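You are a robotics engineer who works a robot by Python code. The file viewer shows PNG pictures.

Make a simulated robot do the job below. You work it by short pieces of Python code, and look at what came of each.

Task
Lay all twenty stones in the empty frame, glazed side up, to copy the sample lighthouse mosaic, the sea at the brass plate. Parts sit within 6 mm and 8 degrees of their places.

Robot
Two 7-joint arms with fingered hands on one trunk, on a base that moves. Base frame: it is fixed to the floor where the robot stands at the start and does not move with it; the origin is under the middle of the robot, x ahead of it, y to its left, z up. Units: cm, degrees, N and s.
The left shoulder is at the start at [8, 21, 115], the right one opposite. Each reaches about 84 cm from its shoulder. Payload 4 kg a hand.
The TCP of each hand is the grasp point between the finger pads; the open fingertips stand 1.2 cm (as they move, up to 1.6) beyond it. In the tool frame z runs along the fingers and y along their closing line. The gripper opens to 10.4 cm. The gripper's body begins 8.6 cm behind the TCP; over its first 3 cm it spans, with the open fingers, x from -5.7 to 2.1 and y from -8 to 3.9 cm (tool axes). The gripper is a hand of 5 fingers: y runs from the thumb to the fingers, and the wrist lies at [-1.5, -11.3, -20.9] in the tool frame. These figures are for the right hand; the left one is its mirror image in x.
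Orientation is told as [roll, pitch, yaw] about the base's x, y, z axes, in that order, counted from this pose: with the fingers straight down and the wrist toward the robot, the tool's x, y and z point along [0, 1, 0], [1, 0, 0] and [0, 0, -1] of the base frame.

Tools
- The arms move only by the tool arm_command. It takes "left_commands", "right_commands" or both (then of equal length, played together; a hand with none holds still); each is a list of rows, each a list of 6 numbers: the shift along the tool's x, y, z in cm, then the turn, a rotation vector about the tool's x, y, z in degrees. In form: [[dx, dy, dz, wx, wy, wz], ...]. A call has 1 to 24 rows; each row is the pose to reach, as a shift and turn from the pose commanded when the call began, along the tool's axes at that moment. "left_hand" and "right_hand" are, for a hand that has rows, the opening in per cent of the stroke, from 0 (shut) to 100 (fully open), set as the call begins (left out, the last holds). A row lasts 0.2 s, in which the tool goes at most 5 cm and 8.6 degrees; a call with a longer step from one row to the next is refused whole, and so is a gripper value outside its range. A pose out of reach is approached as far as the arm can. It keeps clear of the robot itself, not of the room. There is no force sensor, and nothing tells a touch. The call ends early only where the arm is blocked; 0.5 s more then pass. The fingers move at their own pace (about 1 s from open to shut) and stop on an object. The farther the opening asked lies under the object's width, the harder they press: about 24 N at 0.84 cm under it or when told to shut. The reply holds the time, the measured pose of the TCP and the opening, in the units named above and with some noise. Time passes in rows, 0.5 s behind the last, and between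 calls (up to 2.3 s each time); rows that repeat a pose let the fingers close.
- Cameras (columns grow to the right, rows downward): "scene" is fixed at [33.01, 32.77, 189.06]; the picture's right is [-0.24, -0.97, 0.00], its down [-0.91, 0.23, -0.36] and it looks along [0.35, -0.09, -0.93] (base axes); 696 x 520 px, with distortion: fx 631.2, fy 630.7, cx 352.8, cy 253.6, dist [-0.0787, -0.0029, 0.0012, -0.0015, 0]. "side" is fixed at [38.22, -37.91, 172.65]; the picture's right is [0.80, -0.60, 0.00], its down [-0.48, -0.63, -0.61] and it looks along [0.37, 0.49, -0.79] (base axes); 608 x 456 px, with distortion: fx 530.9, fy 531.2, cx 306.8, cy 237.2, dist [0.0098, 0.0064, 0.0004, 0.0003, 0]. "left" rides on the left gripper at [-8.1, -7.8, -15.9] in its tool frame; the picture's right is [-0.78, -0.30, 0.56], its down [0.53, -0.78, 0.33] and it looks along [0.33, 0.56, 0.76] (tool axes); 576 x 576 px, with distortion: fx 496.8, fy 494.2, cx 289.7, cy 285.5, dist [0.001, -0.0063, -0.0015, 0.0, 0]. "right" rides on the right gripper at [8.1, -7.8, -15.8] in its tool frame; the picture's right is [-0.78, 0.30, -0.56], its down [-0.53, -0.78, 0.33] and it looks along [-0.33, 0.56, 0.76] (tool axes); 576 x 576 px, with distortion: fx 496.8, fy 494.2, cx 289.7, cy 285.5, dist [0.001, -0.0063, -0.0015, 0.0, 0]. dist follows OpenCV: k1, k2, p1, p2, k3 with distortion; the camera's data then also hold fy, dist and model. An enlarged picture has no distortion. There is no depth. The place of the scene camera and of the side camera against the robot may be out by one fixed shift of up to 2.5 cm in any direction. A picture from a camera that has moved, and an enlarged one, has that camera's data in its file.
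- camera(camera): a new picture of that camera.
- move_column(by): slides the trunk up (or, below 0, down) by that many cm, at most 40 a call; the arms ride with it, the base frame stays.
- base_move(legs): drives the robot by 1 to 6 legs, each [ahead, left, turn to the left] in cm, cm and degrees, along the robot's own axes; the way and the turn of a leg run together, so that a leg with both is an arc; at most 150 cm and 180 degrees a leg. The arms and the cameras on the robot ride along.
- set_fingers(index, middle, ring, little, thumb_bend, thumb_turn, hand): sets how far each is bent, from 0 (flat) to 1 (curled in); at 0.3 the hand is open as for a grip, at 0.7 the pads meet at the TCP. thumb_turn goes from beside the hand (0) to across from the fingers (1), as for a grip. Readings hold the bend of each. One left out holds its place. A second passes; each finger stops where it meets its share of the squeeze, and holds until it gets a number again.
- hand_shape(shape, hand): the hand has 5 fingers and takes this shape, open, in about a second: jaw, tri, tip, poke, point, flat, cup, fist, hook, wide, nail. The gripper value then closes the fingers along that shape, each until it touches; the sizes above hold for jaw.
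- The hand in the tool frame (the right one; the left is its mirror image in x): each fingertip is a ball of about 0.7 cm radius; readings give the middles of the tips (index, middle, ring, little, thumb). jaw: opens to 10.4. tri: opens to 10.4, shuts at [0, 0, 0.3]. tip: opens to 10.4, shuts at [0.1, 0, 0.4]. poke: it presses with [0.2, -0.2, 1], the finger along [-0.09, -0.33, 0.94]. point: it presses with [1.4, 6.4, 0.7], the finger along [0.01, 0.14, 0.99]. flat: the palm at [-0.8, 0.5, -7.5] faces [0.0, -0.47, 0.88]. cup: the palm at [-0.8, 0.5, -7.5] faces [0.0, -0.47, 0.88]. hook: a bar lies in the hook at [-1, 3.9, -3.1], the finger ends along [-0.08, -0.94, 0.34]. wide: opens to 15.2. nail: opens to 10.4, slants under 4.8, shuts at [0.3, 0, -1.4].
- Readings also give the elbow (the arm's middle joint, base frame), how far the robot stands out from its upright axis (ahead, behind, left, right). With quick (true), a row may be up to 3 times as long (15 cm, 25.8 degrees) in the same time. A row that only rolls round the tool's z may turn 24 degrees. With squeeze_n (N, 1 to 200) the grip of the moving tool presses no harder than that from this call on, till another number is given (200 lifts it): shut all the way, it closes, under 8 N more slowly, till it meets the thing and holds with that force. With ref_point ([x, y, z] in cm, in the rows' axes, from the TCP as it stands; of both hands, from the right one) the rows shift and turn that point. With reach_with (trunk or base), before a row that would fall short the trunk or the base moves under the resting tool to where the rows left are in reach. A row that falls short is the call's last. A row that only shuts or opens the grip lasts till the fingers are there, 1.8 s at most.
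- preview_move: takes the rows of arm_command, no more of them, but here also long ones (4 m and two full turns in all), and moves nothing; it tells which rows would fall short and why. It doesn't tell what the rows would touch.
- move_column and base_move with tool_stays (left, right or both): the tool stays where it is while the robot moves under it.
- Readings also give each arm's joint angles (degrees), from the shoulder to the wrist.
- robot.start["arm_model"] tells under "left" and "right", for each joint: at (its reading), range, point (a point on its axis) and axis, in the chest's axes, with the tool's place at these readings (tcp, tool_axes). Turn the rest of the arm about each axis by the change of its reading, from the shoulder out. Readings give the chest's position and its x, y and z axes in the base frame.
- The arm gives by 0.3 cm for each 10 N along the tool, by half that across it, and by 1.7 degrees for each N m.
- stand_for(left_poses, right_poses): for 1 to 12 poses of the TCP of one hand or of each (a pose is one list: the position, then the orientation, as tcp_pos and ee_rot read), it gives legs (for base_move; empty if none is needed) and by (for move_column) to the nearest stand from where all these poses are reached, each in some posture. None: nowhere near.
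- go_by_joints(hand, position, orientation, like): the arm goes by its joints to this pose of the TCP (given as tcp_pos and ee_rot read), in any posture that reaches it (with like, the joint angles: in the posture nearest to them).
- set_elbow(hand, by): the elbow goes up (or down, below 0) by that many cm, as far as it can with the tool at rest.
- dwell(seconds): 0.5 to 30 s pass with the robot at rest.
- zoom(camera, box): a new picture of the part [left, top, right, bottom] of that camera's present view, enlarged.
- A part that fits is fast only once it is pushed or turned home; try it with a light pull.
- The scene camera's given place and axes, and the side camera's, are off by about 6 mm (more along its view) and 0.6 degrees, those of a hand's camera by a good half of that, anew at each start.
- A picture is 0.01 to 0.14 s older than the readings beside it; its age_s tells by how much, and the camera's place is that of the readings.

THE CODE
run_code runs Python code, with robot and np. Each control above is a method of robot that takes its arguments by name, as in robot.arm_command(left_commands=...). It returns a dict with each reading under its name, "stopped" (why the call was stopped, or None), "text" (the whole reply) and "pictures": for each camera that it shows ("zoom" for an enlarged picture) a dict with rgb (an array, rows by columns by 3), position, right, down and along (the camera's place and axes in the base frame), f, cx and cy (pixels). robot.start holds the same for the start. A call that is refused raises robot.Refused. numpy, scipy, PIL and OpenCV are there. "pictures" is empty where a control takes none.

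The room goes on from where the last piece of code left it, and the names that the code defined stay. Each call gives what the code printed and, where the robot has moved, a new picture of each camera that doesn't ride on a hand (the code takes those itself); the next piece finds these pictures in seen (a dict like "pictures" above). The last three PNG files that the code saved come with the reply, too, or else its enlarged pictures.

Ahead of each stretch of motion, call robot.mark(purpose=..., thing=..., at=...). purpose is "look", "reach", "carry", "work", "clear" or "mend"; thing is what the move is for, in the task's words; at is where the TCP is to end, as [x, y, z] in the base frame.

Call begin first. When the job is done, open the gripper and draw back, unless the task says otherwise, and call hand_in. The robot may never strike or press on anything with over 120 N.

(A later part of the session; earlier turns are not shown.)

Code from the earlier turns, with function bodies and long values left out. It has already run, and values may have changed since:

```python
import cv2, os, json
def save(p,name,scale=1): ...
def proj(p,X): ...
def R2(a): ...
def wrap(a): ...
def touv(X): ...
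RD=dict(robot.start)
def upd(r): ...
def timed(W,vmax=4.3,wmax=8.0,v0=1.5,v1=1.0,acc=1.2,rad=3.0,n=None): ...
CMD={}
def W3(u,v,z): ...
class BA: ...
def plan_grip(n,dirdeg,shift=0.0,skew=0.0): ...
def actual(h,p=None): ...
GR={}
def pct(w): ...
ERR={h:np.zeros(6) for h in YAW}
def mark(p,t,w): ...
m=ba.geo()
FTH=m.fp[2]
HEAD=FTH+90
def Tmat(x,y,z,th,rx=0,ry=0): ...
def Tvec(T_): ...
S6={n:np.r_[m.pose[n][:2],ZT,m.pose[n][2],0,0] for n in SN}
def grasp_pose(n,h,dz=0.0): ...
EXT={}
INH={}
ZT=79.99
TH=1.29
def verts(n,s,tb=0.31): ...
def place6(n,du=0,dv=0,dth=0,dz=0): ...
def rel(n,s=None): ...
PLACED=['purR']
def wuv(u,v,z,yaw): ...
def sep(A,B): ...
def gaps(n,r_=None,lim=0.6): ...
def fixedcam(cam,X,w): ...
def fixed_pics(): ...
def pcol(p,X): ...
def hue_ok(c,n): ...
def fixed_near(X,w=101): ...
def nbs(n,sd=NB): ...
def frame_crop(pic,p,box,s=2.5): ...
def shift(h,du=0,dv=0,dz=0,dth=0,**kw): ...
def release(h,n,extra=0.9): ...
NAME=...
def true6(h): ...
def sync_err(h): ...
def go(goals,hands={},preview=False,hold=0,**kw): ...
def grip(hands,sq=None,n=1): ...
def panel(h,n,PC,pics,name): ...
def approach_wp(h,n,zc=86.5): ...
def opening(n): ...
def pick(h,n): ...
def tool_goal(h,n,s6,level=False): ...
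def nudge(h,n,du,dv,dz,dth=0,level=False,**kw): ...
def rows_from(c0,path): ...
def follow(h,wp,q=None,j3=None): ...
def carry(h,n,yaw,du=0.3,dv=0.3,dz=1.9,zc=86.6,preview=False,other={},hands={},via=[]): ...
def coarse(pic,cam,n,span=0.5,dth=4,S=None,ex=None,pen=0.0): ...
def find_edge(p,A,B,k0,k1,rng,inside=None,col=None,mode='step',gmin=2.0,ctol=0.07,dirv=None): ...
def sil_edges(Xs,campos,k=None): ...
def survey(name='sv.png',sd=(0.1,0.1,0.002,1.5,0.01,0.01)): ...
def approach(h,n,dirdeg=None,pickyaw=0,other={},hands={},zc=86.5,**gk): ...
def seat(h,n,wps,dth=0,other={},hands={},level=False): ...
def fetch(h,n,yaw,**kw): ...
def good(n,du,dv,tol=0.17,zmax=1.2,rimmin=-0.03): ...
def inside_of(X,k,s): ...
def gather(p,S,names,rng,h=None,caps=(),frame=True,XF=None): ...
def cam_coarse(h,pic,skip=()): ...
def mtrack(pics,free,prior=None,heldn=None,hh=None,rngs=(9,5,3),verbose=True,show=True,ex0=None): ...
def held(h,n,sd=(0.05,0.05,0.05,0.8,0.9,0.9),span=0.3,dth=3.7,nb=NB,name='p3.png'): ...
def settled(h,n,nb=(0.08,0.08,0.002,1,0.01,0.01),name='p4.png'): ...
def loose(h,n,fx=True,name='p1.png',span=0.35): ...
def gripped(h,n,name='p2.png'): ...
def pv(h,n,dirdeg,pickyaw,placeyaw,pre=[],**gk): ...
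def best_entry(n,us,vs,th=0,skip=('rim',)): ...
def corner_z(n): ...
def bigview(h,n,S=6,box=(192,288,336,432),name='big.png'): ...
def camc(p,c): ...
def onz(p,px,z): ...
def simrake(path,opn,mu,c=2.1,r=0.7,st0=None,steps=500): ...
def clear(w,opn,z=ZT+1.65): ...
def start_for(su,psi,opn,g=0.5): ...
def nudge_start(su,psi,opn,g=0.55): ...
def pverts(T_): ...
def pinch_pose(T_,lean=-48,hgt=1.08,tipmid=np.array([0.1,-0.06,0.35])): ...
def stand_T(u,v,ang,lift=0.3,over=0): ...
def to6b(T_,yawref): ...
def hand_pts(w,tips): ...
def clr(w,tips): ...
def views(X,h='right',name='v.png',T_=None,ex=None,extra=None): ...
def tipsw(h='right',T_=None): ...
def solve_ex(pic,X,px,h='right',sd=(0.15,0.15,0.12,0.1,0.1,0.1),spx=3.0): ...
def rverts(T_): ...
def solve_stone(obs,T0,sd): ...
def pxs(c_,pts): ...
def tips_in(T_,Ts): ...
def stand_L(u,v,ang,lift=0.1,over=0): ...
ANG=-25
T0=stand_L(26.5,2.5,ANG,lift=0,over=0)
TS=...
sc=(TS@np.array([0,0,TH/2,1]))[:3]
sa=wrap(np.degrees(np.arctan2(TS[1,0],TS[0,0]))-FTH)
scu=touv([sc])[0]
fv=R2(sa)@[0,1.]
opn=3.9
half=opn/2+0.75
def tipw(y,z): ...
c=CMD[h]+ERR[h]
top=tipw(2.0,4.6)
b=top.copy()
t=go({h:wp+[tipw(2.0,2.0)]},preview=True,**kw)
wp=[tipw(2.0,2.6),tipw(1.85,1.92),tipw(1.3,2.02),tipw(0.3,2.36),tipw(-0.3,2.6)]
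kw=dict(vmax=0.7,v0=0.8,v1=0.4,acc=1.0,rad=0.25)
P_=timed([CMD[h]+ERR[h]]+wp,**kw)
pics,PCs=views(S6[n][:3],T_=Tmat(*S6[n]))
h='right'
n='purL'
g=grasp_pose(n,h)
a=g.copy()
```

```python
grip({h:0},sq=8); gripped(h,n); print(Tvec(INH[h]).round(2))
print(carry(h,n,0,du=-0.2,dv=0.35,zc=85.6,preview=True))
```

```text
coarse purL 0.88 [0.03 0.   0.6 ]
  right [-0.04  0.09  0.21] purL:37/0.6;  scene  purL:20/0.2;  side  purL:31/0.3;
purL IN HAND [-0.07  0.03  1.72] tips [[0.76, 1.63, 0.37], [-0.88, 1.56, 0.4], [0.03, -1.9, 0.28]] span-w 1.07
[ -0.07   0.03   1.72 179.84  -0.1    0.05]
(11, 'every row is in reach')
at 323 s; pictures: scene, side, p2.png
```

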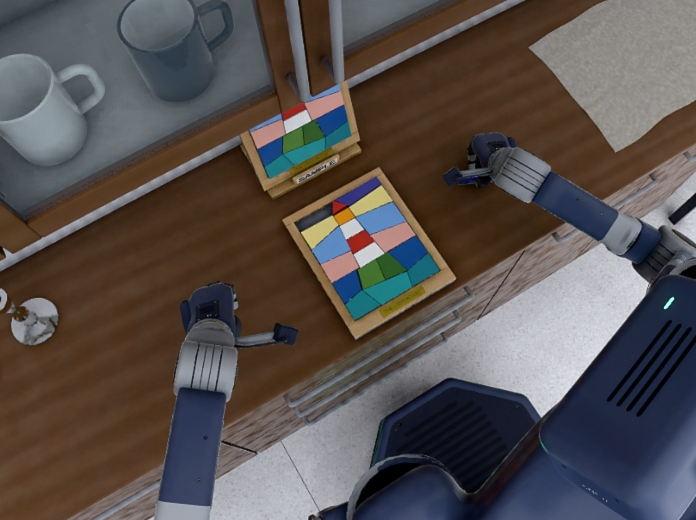

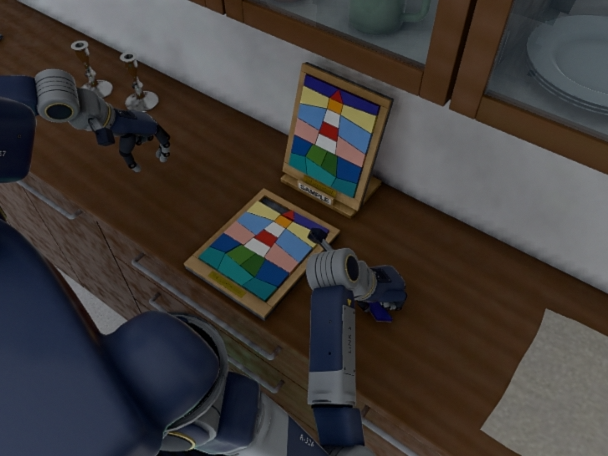

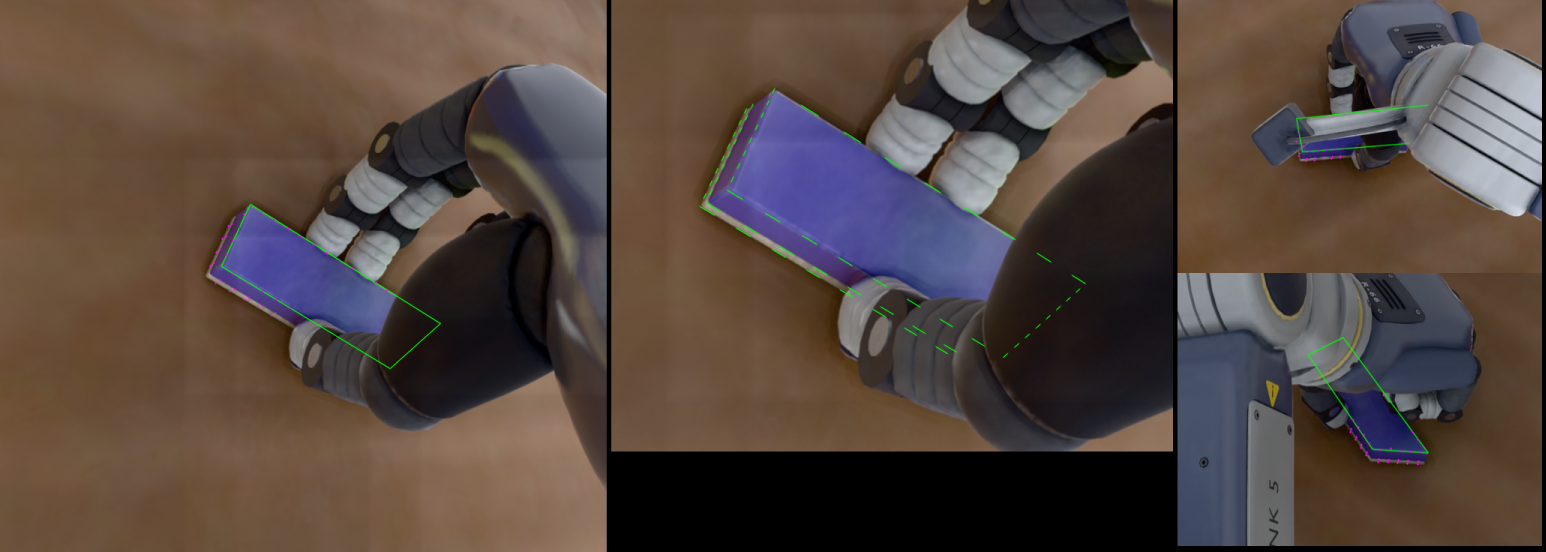

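```python
carry(h,n,0,du=-0.2,dv=0.35,zc=85.9); print(Tvec(INH[h]).round(2),corner_z(n),RD['right_fingertips'])
```

```text
right rows 11 off [ 0.01 -0.06 -0.15  0.06  0.1   0.25] q [-2, 62, -66, 67, 22, -80, 62] elb [ 23. -14. 100.] t 325.2
  coarse purL 0.83 [0.   0.03 0.6 ]
  right [ 0.05 -0.02  0.04] frame:17/1.0 sample:3/0.7 purL:36/0.5 skyL:16/0.7 yelL:15/0.3 oran:3/0.2;  scene  purL:5/1.0;  side  purL:3/1.8;
purL REL [-0.11  0.42  1.79  0.95 -1.19  0.25] slip [-0.    0.01 -0.01  0.78 -0.52 -1.27] gaps {'redT': 0.3, 'rimL': -0.01, 'rimT': -0.38} tcp over floor 3.52
[ -0.07   0.04   1.73 179.03  -0.62   1.32] [1.73 1.86 1.86 1.71] [[0.86, 1.55, 0.44], [-0.84, 1.58, 0.37], [-2.47, -0.5, -6.53], [-3.74, -0.53, -6.95], [-0.01, -1.89, 0.21]]
at 325 s; pictures: scene, side, p3.png
```

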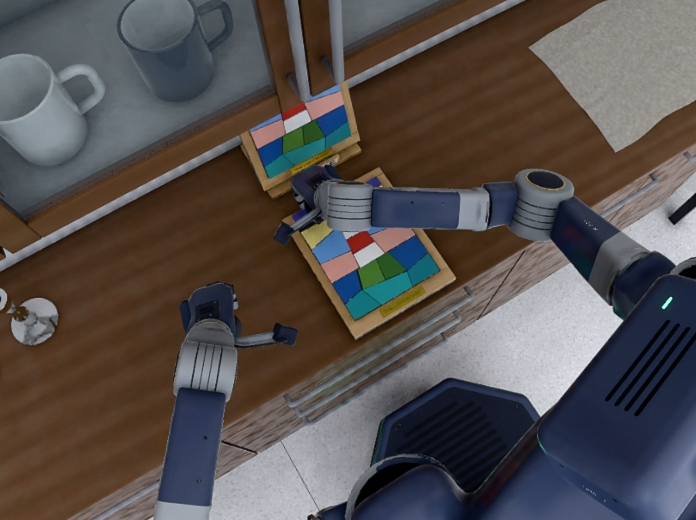

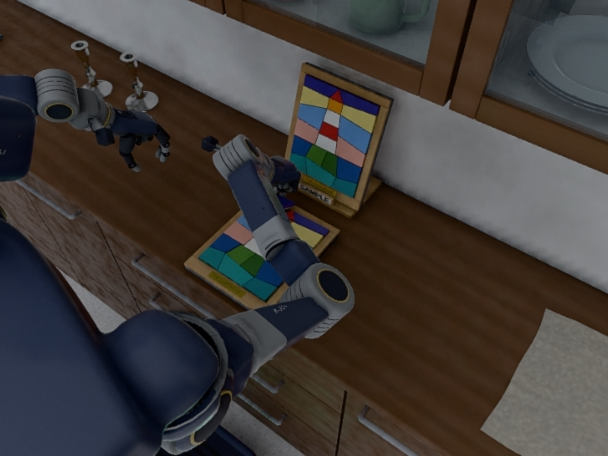

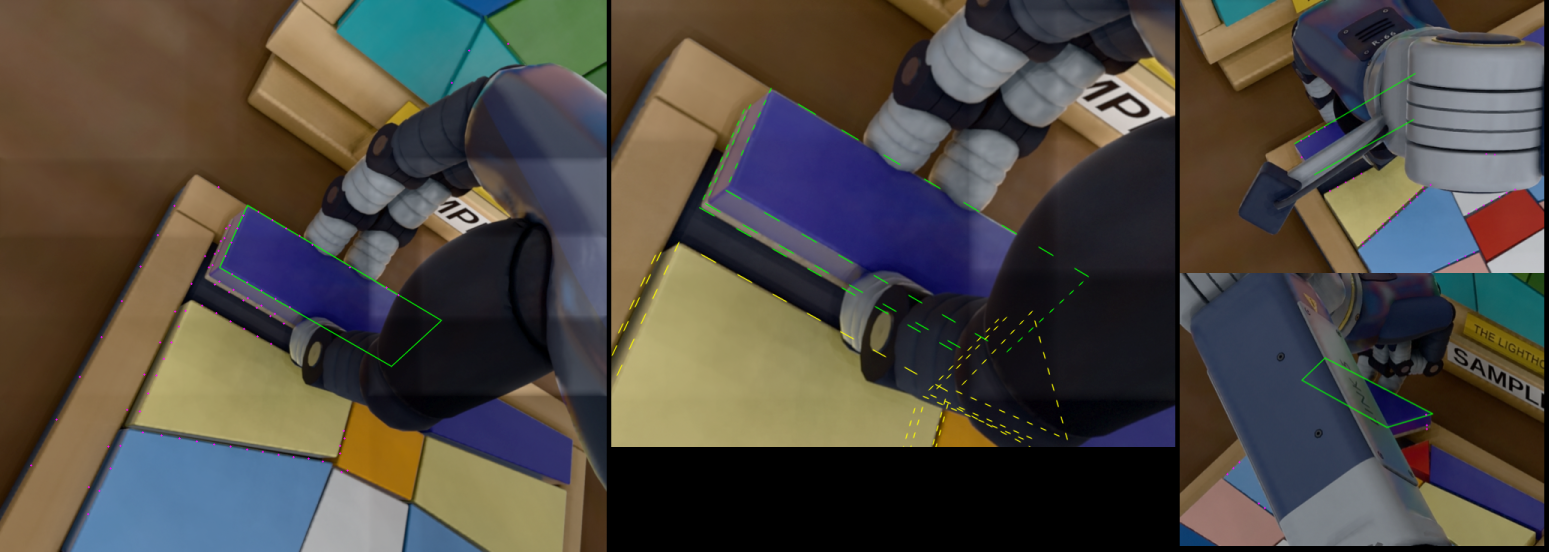

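```python
seat(h,n,[(-0.2,0.28,2.74),(0.08,0.0,2.71),(0.14,-0.26,2.70)],dth=0.3,level=True)
print(Tvec(INH[h]).round(2),corner_z(n),RD['right_fingertips'],rel('redT').round(2),rel('yelL').round(2))
pics,PCs=views(S6[n][:3],T_=Tmat(*S6[n]),ex=EXT[h])
```

```text
right rows 5 off [ 0.08  0.2  -0.02 -0.04 -0.05  0.  ] q [-1, 60, -67, 70, 21, -79, 64] elb [ 23. -15. 100.] t 326.4
  coarse purL 0.84 [-0.03  0.09 -1.2 ]
  right [-0.02 -0.12 -0.01] frame:19/1.0 sample:3/2.1 purL:30/0.5 skyL:17/0.3 yelL:22/0.9;  scene  purL:7/0.9;  side  ;
   purL change [-0.03 -0.   -0.04 -1.03  0.16  0.61]
   yelL change [-0.04 -0.04 -0.   -0.93 -0.    0.  ]
purL REL [ 0.02 -0.2   0.9  -1.25  0.8   0.56] slip [-0.05 -0.01 -0.05 -0.86 -0.8  -0.3 ] gaps {'purR': 0.16, 'yelL': 0.0, 'oran': 0.16, 'redT': -0.26, 'rimL': 0.12, 'rimT': 0.23} tcp over floor 2.67
[  -0.02    0.01    1.77 -179.31   -0.9     0.36] [0.97 0.86 0.82 0.96] [[0.86, 1.55, 0.44], [-0.91, 1.51, 0.35], [-2.47, -0.5, -6.53], [-3.73, -0.42, -6.96], [0.12, -1.91, 0.28]] [-0.06  0.05 -0.    4.53 -0.    0.  ] [ 0.01 -0.16 -0.01  0.04 -0.    0.01]
at 326 s; pictures: scene, side, p3.png, v.png
```

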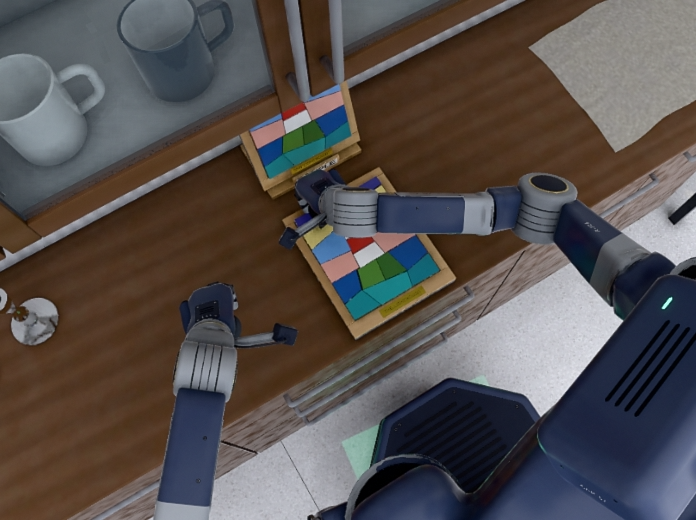

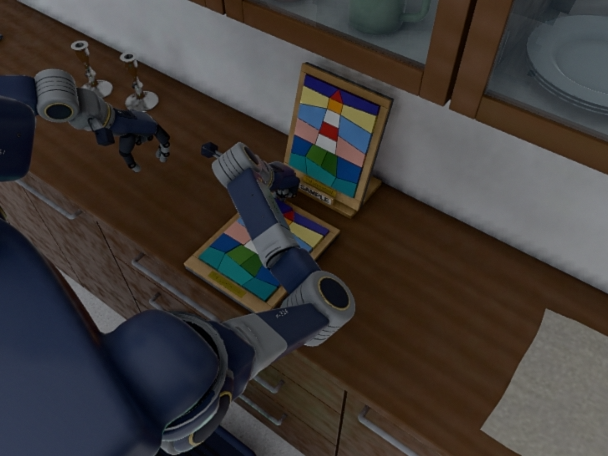

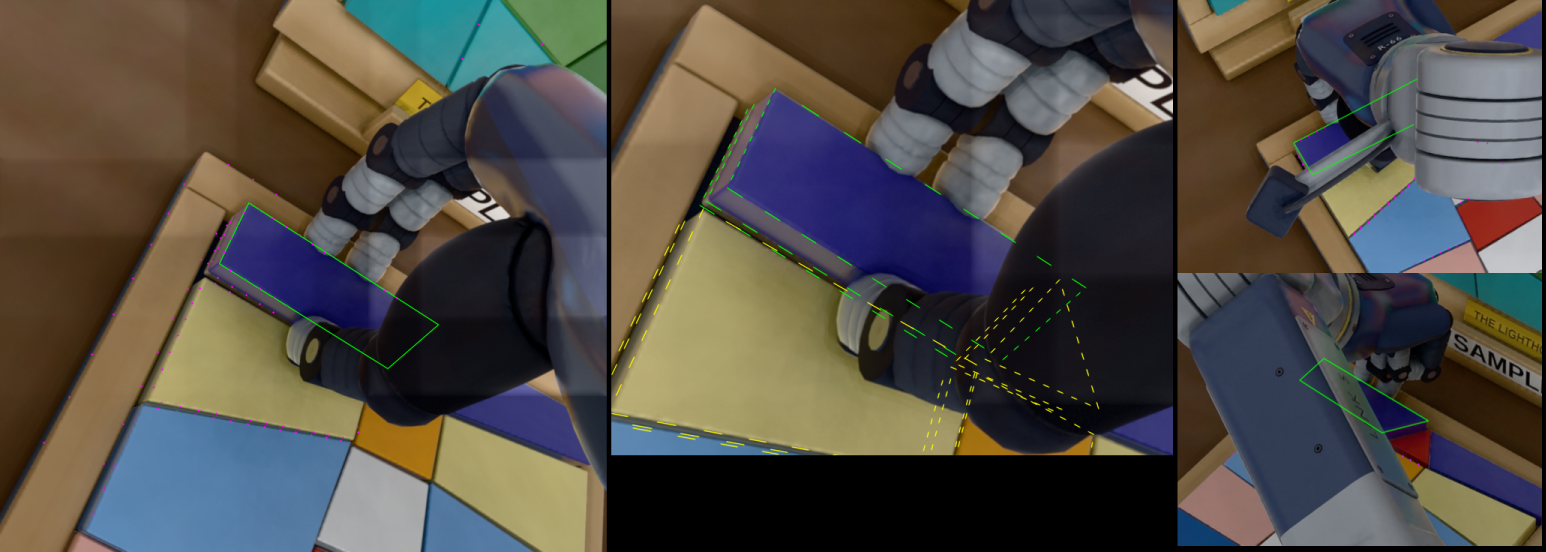

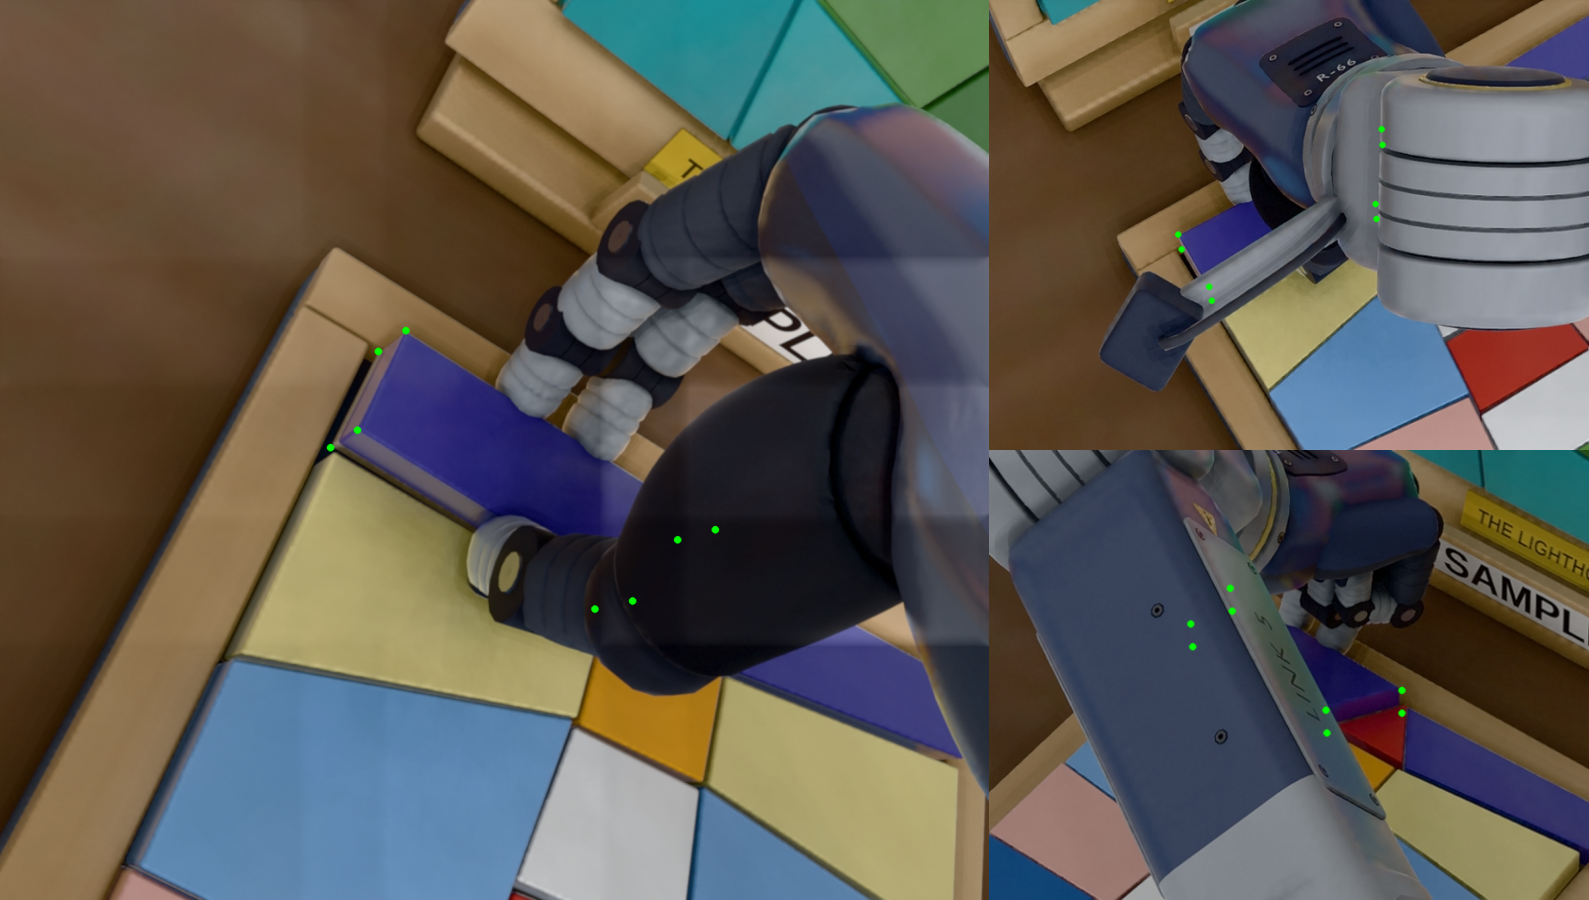

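```python
p=fixedcam('side',W3(0,9.5,82.5),70)[0]; q=camc(p,'side'); im=(255*(p['rgb']/255.)**0.65).astype(np.uint8); im=cv2.resize(im,None,fx=1.5,fy=1.5,interpolation=cv2.INTER_CUBIC)
for k_,col in(('redT',(0,255,0)),('purR',(255,255,0)),('oran',(0,255,255)),('purL',(255,0,255))):
    for a in proj(q,verts(k_,S6[k_])[:len(m.poly[k_])]): cv2.circle(im,tuple(((a+0.5)*1.5).round().astype(int).tolist()),3,col,-1)
save(im,'sd.png')
pB,cB=bigview('right','purL',box=(120,280,264,424))
```

```text
(864, 864, 3) [[438.7, 377.6], [1255.2, 886.6], [1501.2, 673.6], [581.8, 82.3], [376.4, 417.4], [1170.3, 904.6], [1415.6, 697.0], [518.3, 130.3], [357.7, 429.4], [1144.7, 910.1], [1389.7, 704.0], [499.2, 144.8]]
at 326 s; pictures: sd.png, big.png
```

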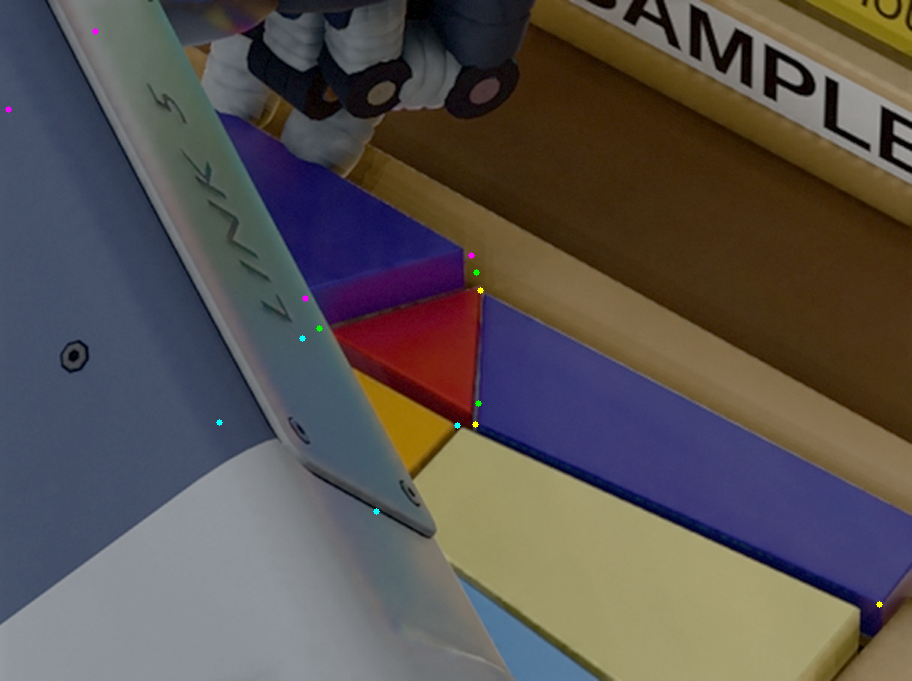

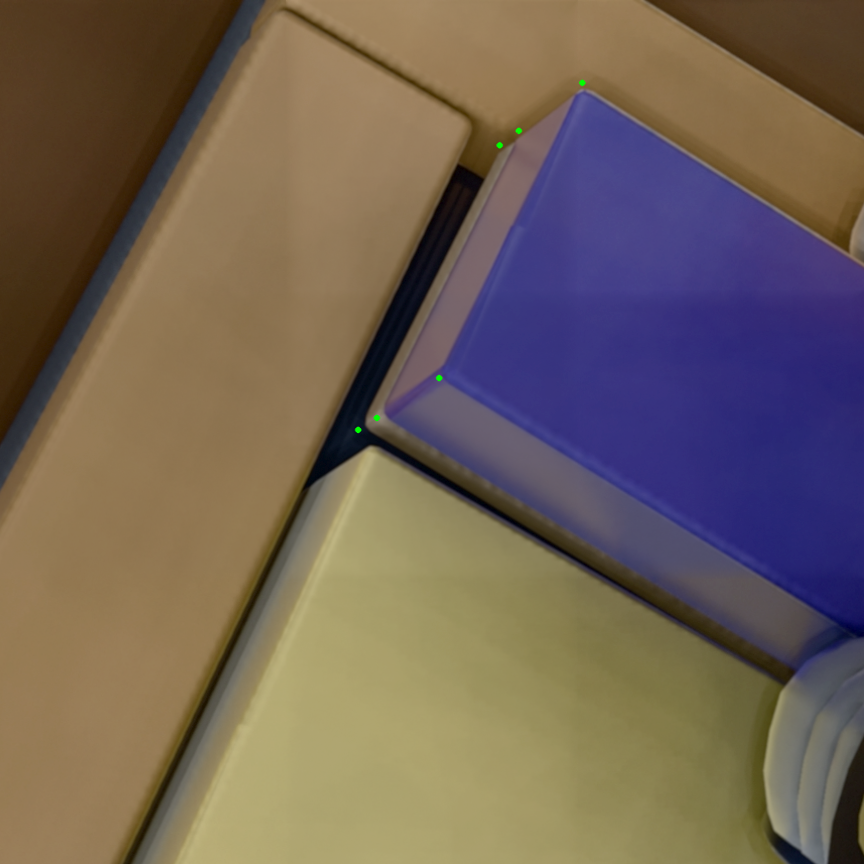

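```python
release(h,n); pB,cB=bigview('right','purL',box=(120,280,264,424))
```

```text
coarse purL 0.93 [-0.12  0.12  0.6 ]
  right [ 0.06 -0.07  0.  ] frame:17/2.1 purL:17/0.1 skyL:14/0.3 yelL:15/0.1;  scene  purL:5/0.2;  side  ;
   purL change [-0.12  0.11  0.    0.69  0.   -0.  ]
   whiS change [-0.02  0.1  -0.    0.03 -0.    0.  ]
purL SETTLED [-0.12 -0.28  0.   -0.56  0.   -0.  ] gaps {'purR': 0.3, 'yelL': -0.05, 'oran': 0.21, 'redT': -0.14, 'rimL': -0.01, 'rimT': 0.36}
(864, 864, 3) [[351.6, 406.9], [1165.6, 885.0], [1414.4, 671.8], [493.5, 115.1], [297.0, 444.5], [1087.9, 902.5], [1335.1, 694.7], [437.2, 160.8], [280.5, 455.8], [1064.5, 907.8], [1311.0, 701.6], [420.2, 174.6]]
at 328 s; pictures: scene, side, p4.png, big.png
```

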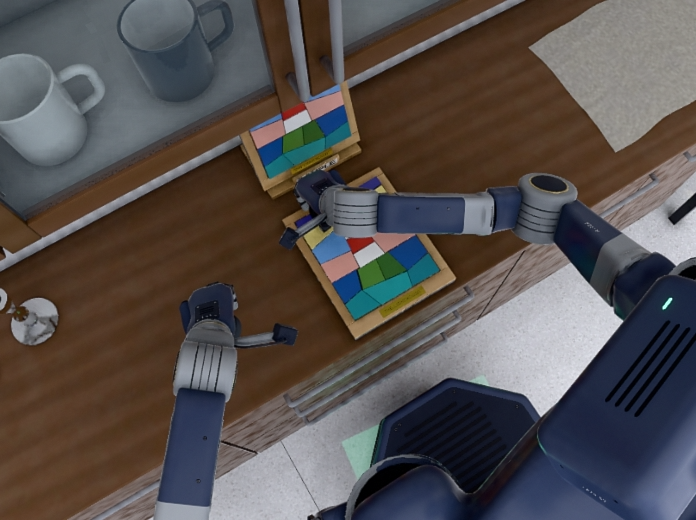

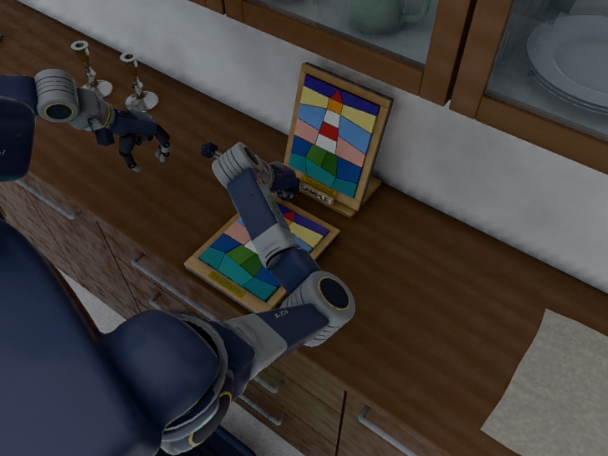

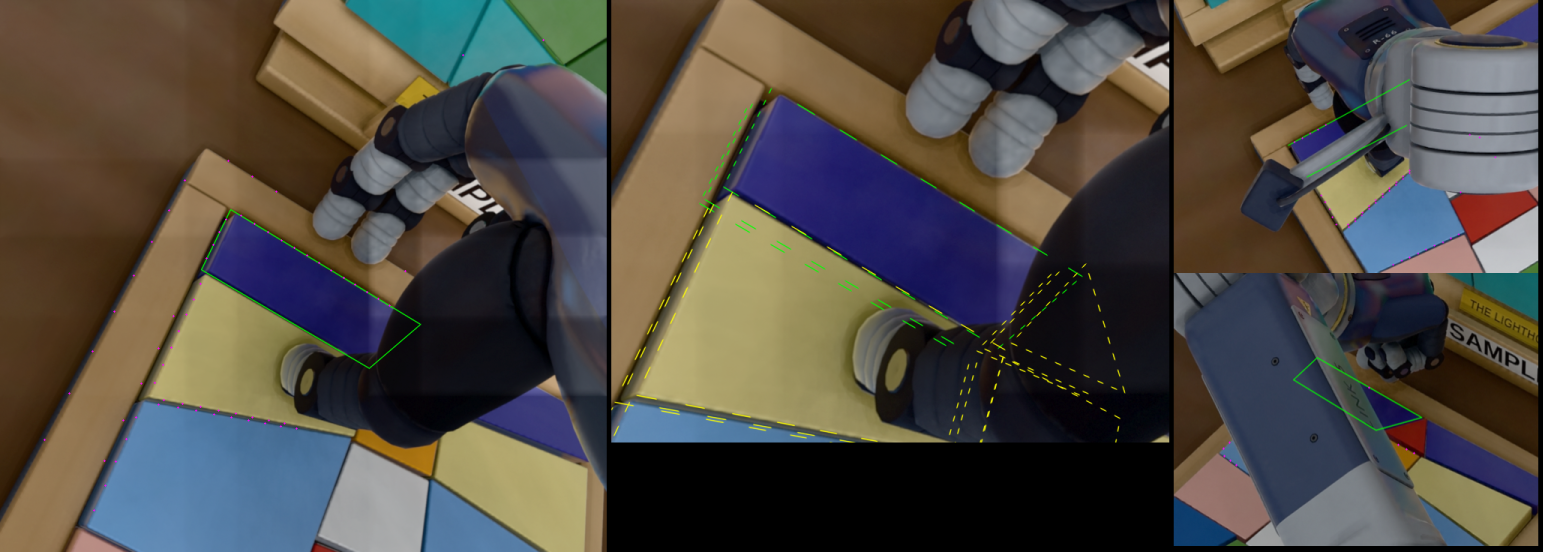

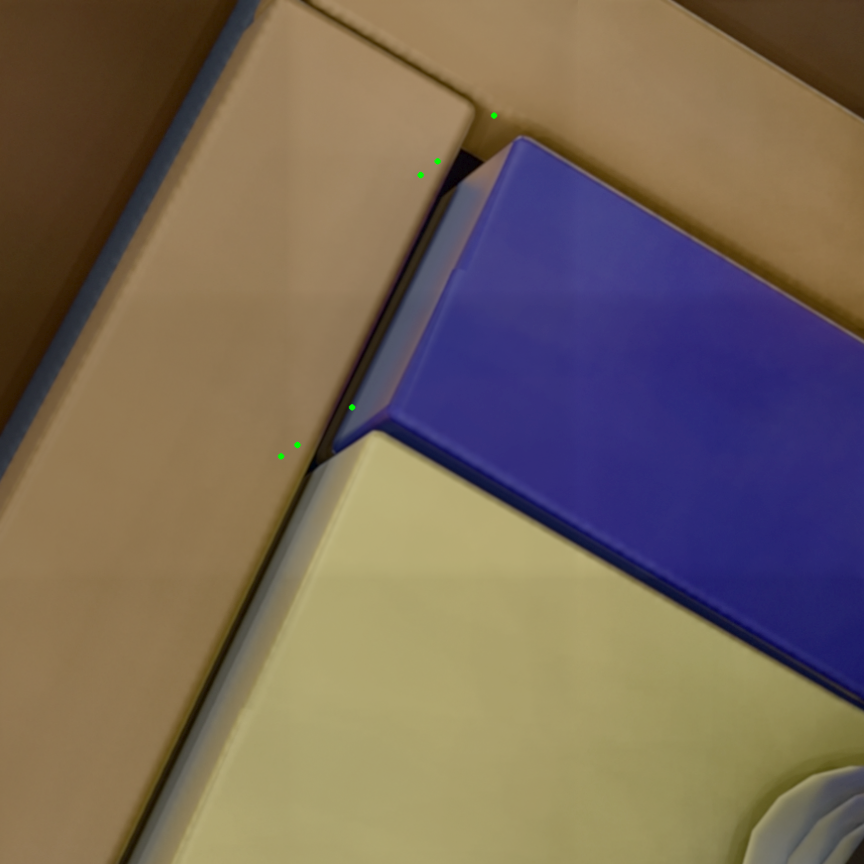

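```python
h='right'
ERR[h]=np.clip(ERR[h],-0.1,0.1)*[1,1,.5,.5,.5,.5]
c=CMD[h]+ERR[h]; a=c.copy(); a[2]=87.5; w=wuv(27,-4,94,15)
print(c,a,w)
r=go({h:[a,w]},wmax=8.45,v0=1.8,v1=1.2,acc=1.6,rad=2.2,preview=True)
print(r if not isinstance(r,dict) else r.get('text'))
```

```text
[80.46221292 28.94111509 83.81247238 16.4044894  -0.4591334   1.45944947] [80.46221292 28.94111509 87.5        16.4044894  -0.4591334   1.45944947] [76.95479768 -5.61999999 94.         32.01902345  0.          0.        ]
every row is in reach
at 328 s; pictures: scene, side
```

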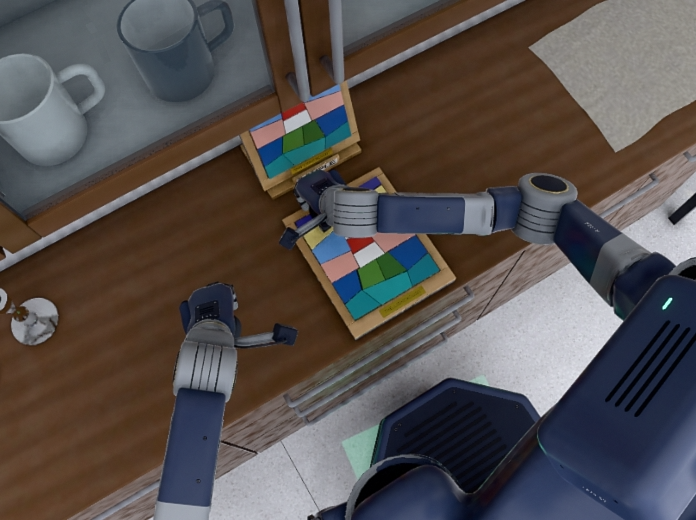

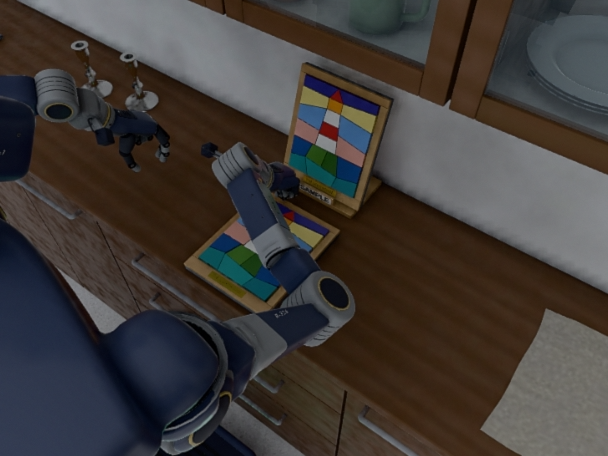

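```python
mark('clear',NAME['purL'],w)
r=go({h:[a,w]},wmax=8.45,v0=1.8,v1=1.2,acc=1.6,rad=2.2)
print(r['stopped'] if isinstance(r,dict) else r)
```

```text
right rows 11 off [-0.05 -0.04  0.12  0.03 -0.13 -0.36] q [70, 53, -63, 118, 54, -91, 12] elb [ 45. -34.  96.] t 330.6
None
at 331 s; pictures: scene, side
```

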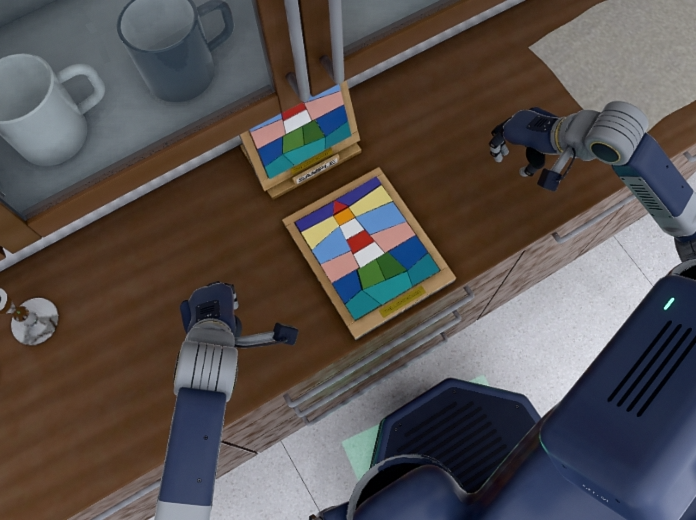

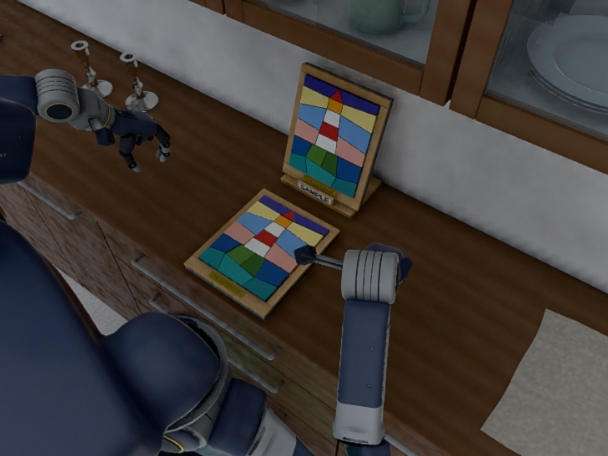

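```python
print(len(PLACED),PLACED)
for n in ('redT','purL'): print(n,rel(n).round(2))
```

```text
20 ['purR', 'teaL', 'teaM', 'teaR', 'bluL', 'grnL', 'pnkL', 'skyL', 'grnD', 'whiB', 'redQ', 'whiS', 'bluR', 'pnkR', 'yelL', 'skyR', 'oran', 'yelR', 'redT', 'purL']
redT [-0.06  0.05 -0.    4.53 -0.    0.  ]
purL [-0.12 -0.28  0.   -0.56  0.   -0.  ]
at 331 s; pictures: none, as the robot has not moved
```

```python
S6['redT']=place6('redT',0.05,-0.25,1.0); S6['purL']=place6('purL',0.05,-0.22,0)
survey(); print()
survey()
for n in PLACED:
    r_=rel(n); print(n,'dist mm %.1f'%(10*np.hypot(*r_[:2])),'deg %.1f'%r_[3])
```

```text
purR [ 0.03 -0.11  1.88] {'oran': 0.32, 'yelR': 0.14, 'redT': -0.02, 'purL': 0.13, 'rimR': 0.06, 'rimT': 0.07}
  teaL [-0.1  -0.06  0.5 ] {'teaM': 0.09, 'bluL': 0.2, 'grnL': 0.21, 'rimL': 0.01, 'rimB': 0.03}
  teaM [-0.08 -0.13  0.25] {'teaL': 0.09, 'teaR': -0.01, 'bluL': 0.34, 'grnL': 0.08, 'grnD': 0.15, 'bluR': 0.16, 'rimB': -0.03}
  teaR [-0.15 -0.09 -0.72] {'teaM': -0.01, 'grnD': 0.17, 'bluR': -0.0, 'rimR': 0.25, 'rimB': -0.01}
  bluL [-0.09  0.05  0.26] {'teaL': 0.2, 'teaM': 0.34, 'grnL': 0.22, 'pnkL': -0.06, 'rimL': 0.02}
  grnL [-0.02 -0.15  1.02] {'teaL': 0.21, 'teaM': 0.08, 'bluL': 0.22, 'pnkL': 0.17, 'grnD': 0.09, 'whiB': -0.06}
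  pnkL [-0.11 -0.11  0.01] {'bluL': -0.06, 'grnL': 0.17, 'skyL': 0.08, 'whiB': 0.07, 'redQ': 0.09, 'rimL': 0.01}
  skyL [-0.02 -0.15  0.09] {'pnkL': 0.08, 'redQ': -0.01, 'whiS': -0.05, 'yelL': 0.08, 'oran': 0.07, 'rimL': 0.09}
  grnD [-0.01 -0.05  1.55] {'teaM': 0.15, 'teaR': 0.17, 'grnL': 0.09, 'whiB': -0.05, 'bluR': -0.05, 'pnkR': 0.04}
  whiB [-0.14 -0.27  1.5 ] {'grnL': -0.06, 'pnkL': 0.07, 'grnD': -0.05, 'redQ': 0.06, 'pnkR': 0.08}
  redQ [-0.15 -0.28  0.5 ] {'pnkL': 0.09, 'skyL': -0.01, 'whiB': 0.06, 'whiS': 0.07, 'pnkR': 0.09, 'skyR': 0.12}
  whiS [-0.18 -0.27 -0.88] {'skyL': -0.05, 'redQ': 0.07, 'yelL': 0.17, 'skyR': 0.1, 'oran': 0.05, 'yelR': 0.21}
  bluR [-0.14 -0.09  1.78] {'teaM': 0.16, 'teaR': -0.0, 'grnD': -0.05, 'pnkR': 0.09, 'rimR': 0.2}
  pnkR [-0.17 -0.06  0.61] {'grnD': 0.04, 'whiB': 0.08, 'redQ': 0.09, 'bluR': 0.09, 'skyR': -0.02, 'rimR': 0.27}
  yelL [ 0.03 -0.15 -0.17] {'skyL': 0.08, 'whiS': 0.17, 'oran': -0.02, 'redT': 0.18, 'purL': -0.05, 'rimL': 0.14}
  skyR [-0.16 -0.19  0.36] {'redQ': 0.12, 'whiS': 0.1, 'pnkR': -0.02, 'oran': 0.06, 'yelR': 0.08, 'rimR': 0.26}
  oran [-0.09 -0.29  0.58] {'purR': 0.32, 'skyL': 0.07, 'whiS': 0.05, 'yelL': -0.02, 'skyR': 0.06, 'yelR': 0.09, 'redT': 0.32, 'purL': 0.1}
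  yelR [-0.09 -0.17  1.21] {'purR': 0.14, 'whiS': 0.21, 'skyR': 0.08, 'oran': 0.09, 'redT': 0.3, 'rimR': 0.17}
  redT [ 0.05 -0.08  0.55] {'purR': -0.02, 'yelL': 0.18, 'oran': 0.32, 'yelR': 0.3, 'purL': -0.08, 'rimT': 0.24}
  purL [ 0.08 -0.3  -0.49] {'purR': 0.13, 'yelL': -0.05, 'oran': 0.1, 'redT': -0.08, 'rimL': 0.19, 'rimT': 0.38}

  purR [ 0.04 -0.1   1.86] {'oran': 0.32, 'yelR': 0.14, 'redT': -0.03, 'purL': 0.14, 'rimR': 0.06, 'rimT': 0.07}
  teaL [-0.1  -0.06  0.49] {'teaM': 0.09, 'bluL': 0.2, 'grnL': 0.21, 'rimL': 0.01, 'rimB': 0.03}
  teaM [-0.08 -0.13  0.25] {'teaL': 0.09, 'teaR': -0.01, 'bluL': 0.34, 'grnL': 0.08, 'grnD': 0.15, 'bluR': 0.16, 'rimB': -0.03}
  teaR [-0.15 -0.09 -0.75] {'teaM': -0.01, 'grnD': 0.16, 'bluR': -0.0, 'rimR': 0.25, 'rimB': -0.01}
  bluL [-0.09  0.05  0.25] {'teaL': 0.2, 'teaM': 0.34, 'grnL': 0.22, 'pnkL': -0.06, 'rimL': 0.02}
  grnL [-0.02 -0.15  1.02] {'teaL': 0.21, 'teaM': 0.08, 'bluL': 0.22, 'pnkL': 0.17, 'grnD': 0.09, 'whiB': -0.06}
  pnkL [-0.11 -0.11  0.01] {'bluL': -0.06, 'grnL': 0.17, 'skyL': 0.08, 'whiB': 0.07, 'redQ': 0.09, 'rimL': 0.01}
  skyL [-0.03 -0.15  0.08] {'pnkL': 0.08, 'redQ': -0.01, 'whiS': -0.05, 'yelL': 0.09, 'oran': 0.07, 'rimL': 0.09}
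  grnD [-0.01 -0.05  1.54] {'teaM': 0.15, 'teaR': 0.16, 'grnL': 0.09, 'whiB': -0.05, 'bluR': -0.05, 'pnkR': 0.04}
  whiB [-0.14 -0.27  1.5 ] {'grnL': -0.06, 'pnkL': 0.07, 'grnD': -0.05, 'redQ': 0.06, 'pnkR': 0.08}
  redQ [-0.15 -0.28  0.54] {'pnkL': 0.09, 'skyL': -0.01, 'whiB': 0.06, 'whiS': 0.07, 'pnkR': 0.09, 'skyR': 0.12}
  whiS [-0.18 -0.27 -0.84] {'skyL': -0.05, 'redQ': 0.07, 'yelL': 0.18, 'skyR': 0.1, 'oran': 0.05, 'yelR': 0.21}
  bluR [-0.14 -0.09  1.78] {'teaM': 0.16, 'teaR': -0.0, 'grnD': -0.05, 'pnkR': 0.09, 'rimR': 0.2}
  pnkR [-0.17 -0.06  0.61] {'grnD': 0.04, 'whiB': 0.08, 'redQ': 0.09, 'bluR': 0.09, 'skyR': -0.02, 'rimR': 0.27}
  yelL [ 0.02 -0.15 -0.07] {'skyL': 0.09, 'whiS': 0.18, 'oran': -0.01, 'redT': 0.19, 'purL': -0.06, 'rimL': 0.14}
  skyR [-0.16 -0.19  0.36] {'redQ': 0.12, 'whiS': 0.1, 'pnkR': -0.02, 'oran': 0.06, 'yelR': 0.08, 'rimR': 0.26}
  oran [-0.09 -0.29  0.58] {'purR': 0.32, 'skyL': 0.07, 'whiS': 0.05, 'yelL': -0.01, 'skyR': 0.06, 'yelR': 0.1, 'redT': 0.33, 'purL': 0.1}
  yelR [-0.09 -0.17  1.21] {'purR': 0.14, 'whiS': 0.21, 'skyR': 0.08, 'oran': 0.1, 'redT': 0.3, 'rimR': 0.17}
  redT [ 0.05 -0.07  0.29] {'purR': -0.03, 'yelL': 0.19, 'oran': 0.33, 'yelR': 0.3, 'purL': -0.08, 'rimT': 0.23}
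  purL [ 0.08 -0.3  -0.5 ] {'purR': 0.14, 'yelL': -0.06, 'oran': 0.1, 'redT': -0.08, 'rimL': 0.19, 'rimT': 0.38}
purR dist mm 1.1 deg 1.9
teaL dist mm 1.2 deg 0.5
teaM dist mm 1.6 deg 0.3
teaR dist mm 1.8 deg -0.7
bluL dist mm 1.0 deg 0.3
grnL dist mm 1.5 deg 1.0
pnkL dist mm 1.6 deg 0.0
skyL dist mm 1.5 deg 0.1
grnD dist mm 0.5 deg 1.5
whiB dist mm 3.0 deg 1.5
redQ dist mm 3.2 deg 0.5
whiS dist mm 3.3 deg -0.8
bluR dist mm 1.6 deg 1.8
pnkR dist mm 1.8 deg 0.6
yelL dist mm 1.5 deg -0.1
skyR dist mm 2.4 deg 0.4
oran dist mm 3.0 deg 0.6
yelR dist mm 1.9 deg 1.2
redT dist mm 0.8 deg 0.3
purL dist mm 3.1 deg -0.5
at 331 s; pictures: sv.png
```

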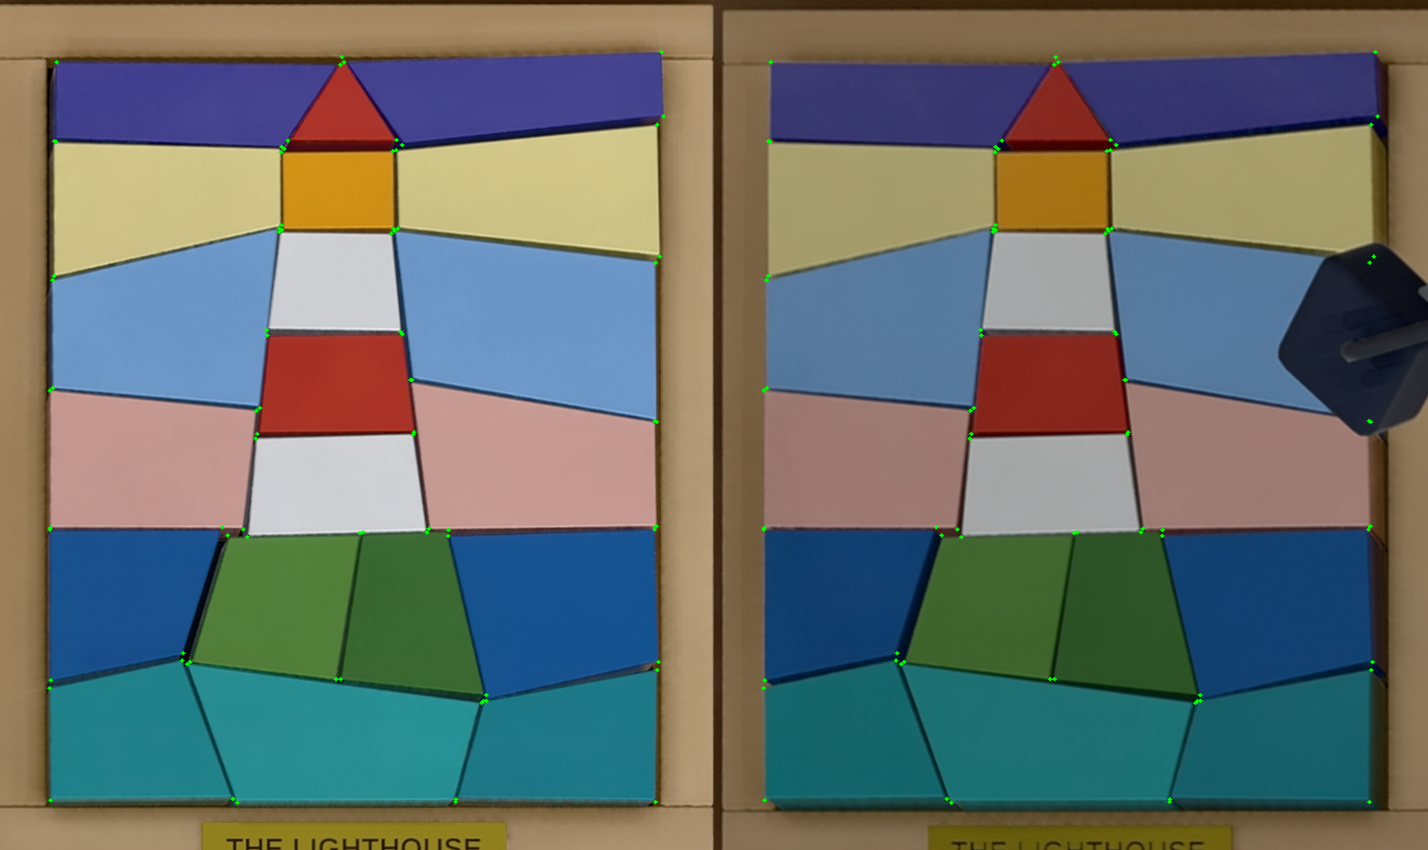

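```python
keep={n:S6[n].copy() for n in PLACED}
pics=fixed_pics()
PC=mtrack(pics,{n:(0.1,0.1,0.3,1.5,4,4) for n in PLACED},rngs=(5,4,3),verbose=False)
for n in PLACED: print(n,rel(n).round(2))
for n in keep: S6[n]=keep[n]
z1=robot.zoom(camera='side',box=[170,50,410,330])['pictures']['zoom']['rgb']
z2=robot.zoom(camera='scene',box=[225,70,485,350])['pictures']['zoom']['rgb']
save(cv2.resize((255*(z1/255.)**0.75).astype(np.uint8),None,fx=1.8,fy=1.8,interpolation=cv2.INTER_CUBIC),'f1.png')
save(cv2.resize(z2,None,fx=1.6,fy=1.6,interpolation=cv2.INTER_CUBIC),'f2.png')
s0=robot.start['pictures']
now={c:robot.camera(camera=c)['pictures'][c]['rgb'] for c in ('scene','side')}
A=np.hstack([s0['scene']['rgb'],now['scene']]); B=np.hstack([s0['side']['rgb'],now['side']])
B=np.pad(B,((0,0),(0,A.shape[1]-B.shape[1]),(0,0)))
save(np.vstack([A,B]),'f3.png')
```

```text
purR [ 0.04 -0.14 -0.    1.51 -1.41  2.11]
teaL [-0.09 -0.05 -0.02  0.35 -1.49 -0.47]
teaM [-0.11 -0.15 -0.01  0.05 -0.78  1.49]
teaR [-0.15 -0.08 -0.05 -0.82  0.22  0.88]
bluL [-0.09  0.04 -0.02 -0.05 -0.99 -0.25]
grnL [-0.01 -0.15 -0.01  0.77 -1.14 -0.17]
pnkL [-0.11 -0.11 -0.02 -0.2  -0.7  -0.27]
skyL [-0.04 -0.14  0.    0.44 -0.5   0.6 ]
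grnD [-0.05 -0.06 -0.02  1.91 -1.56 -0.05]
whiB [-0.13 -0.26  0.    1.4  -0.18 -0.53]
redQ [-0.14 -0.32  0.01  0.38 -1.19  2.11]
whiS [-0.17 -0.31  0.01 -0.97 -0.67  1.6 ]
bluR [-0.12 -0.08 -0.07  1.62 -0.39  1.59]
pnkR [-0.17 -0.05 -0.03  0.77  0.4   0.27]
yelL [ 0.02 -0.21  0.   -0.29 -0.85  0.79]
skyR [-0.16 -0.17 -0.05  0.57  0.61  0.49]
oran [-0.09 -0.33  0.02  0.5  -0.54  1.65]
yelR [-0.09 -0.18 -0.01  1.14 -0.45  1.19]
redT [ 0.04 -0.06 -0.02  0.15 -0.01  0.2 ]
purL [ 0.06 -0.29 -0.03 -0.7  -0.54  0.44]
at 331 s; pictures: f1.png, f2.png, f3.png
```

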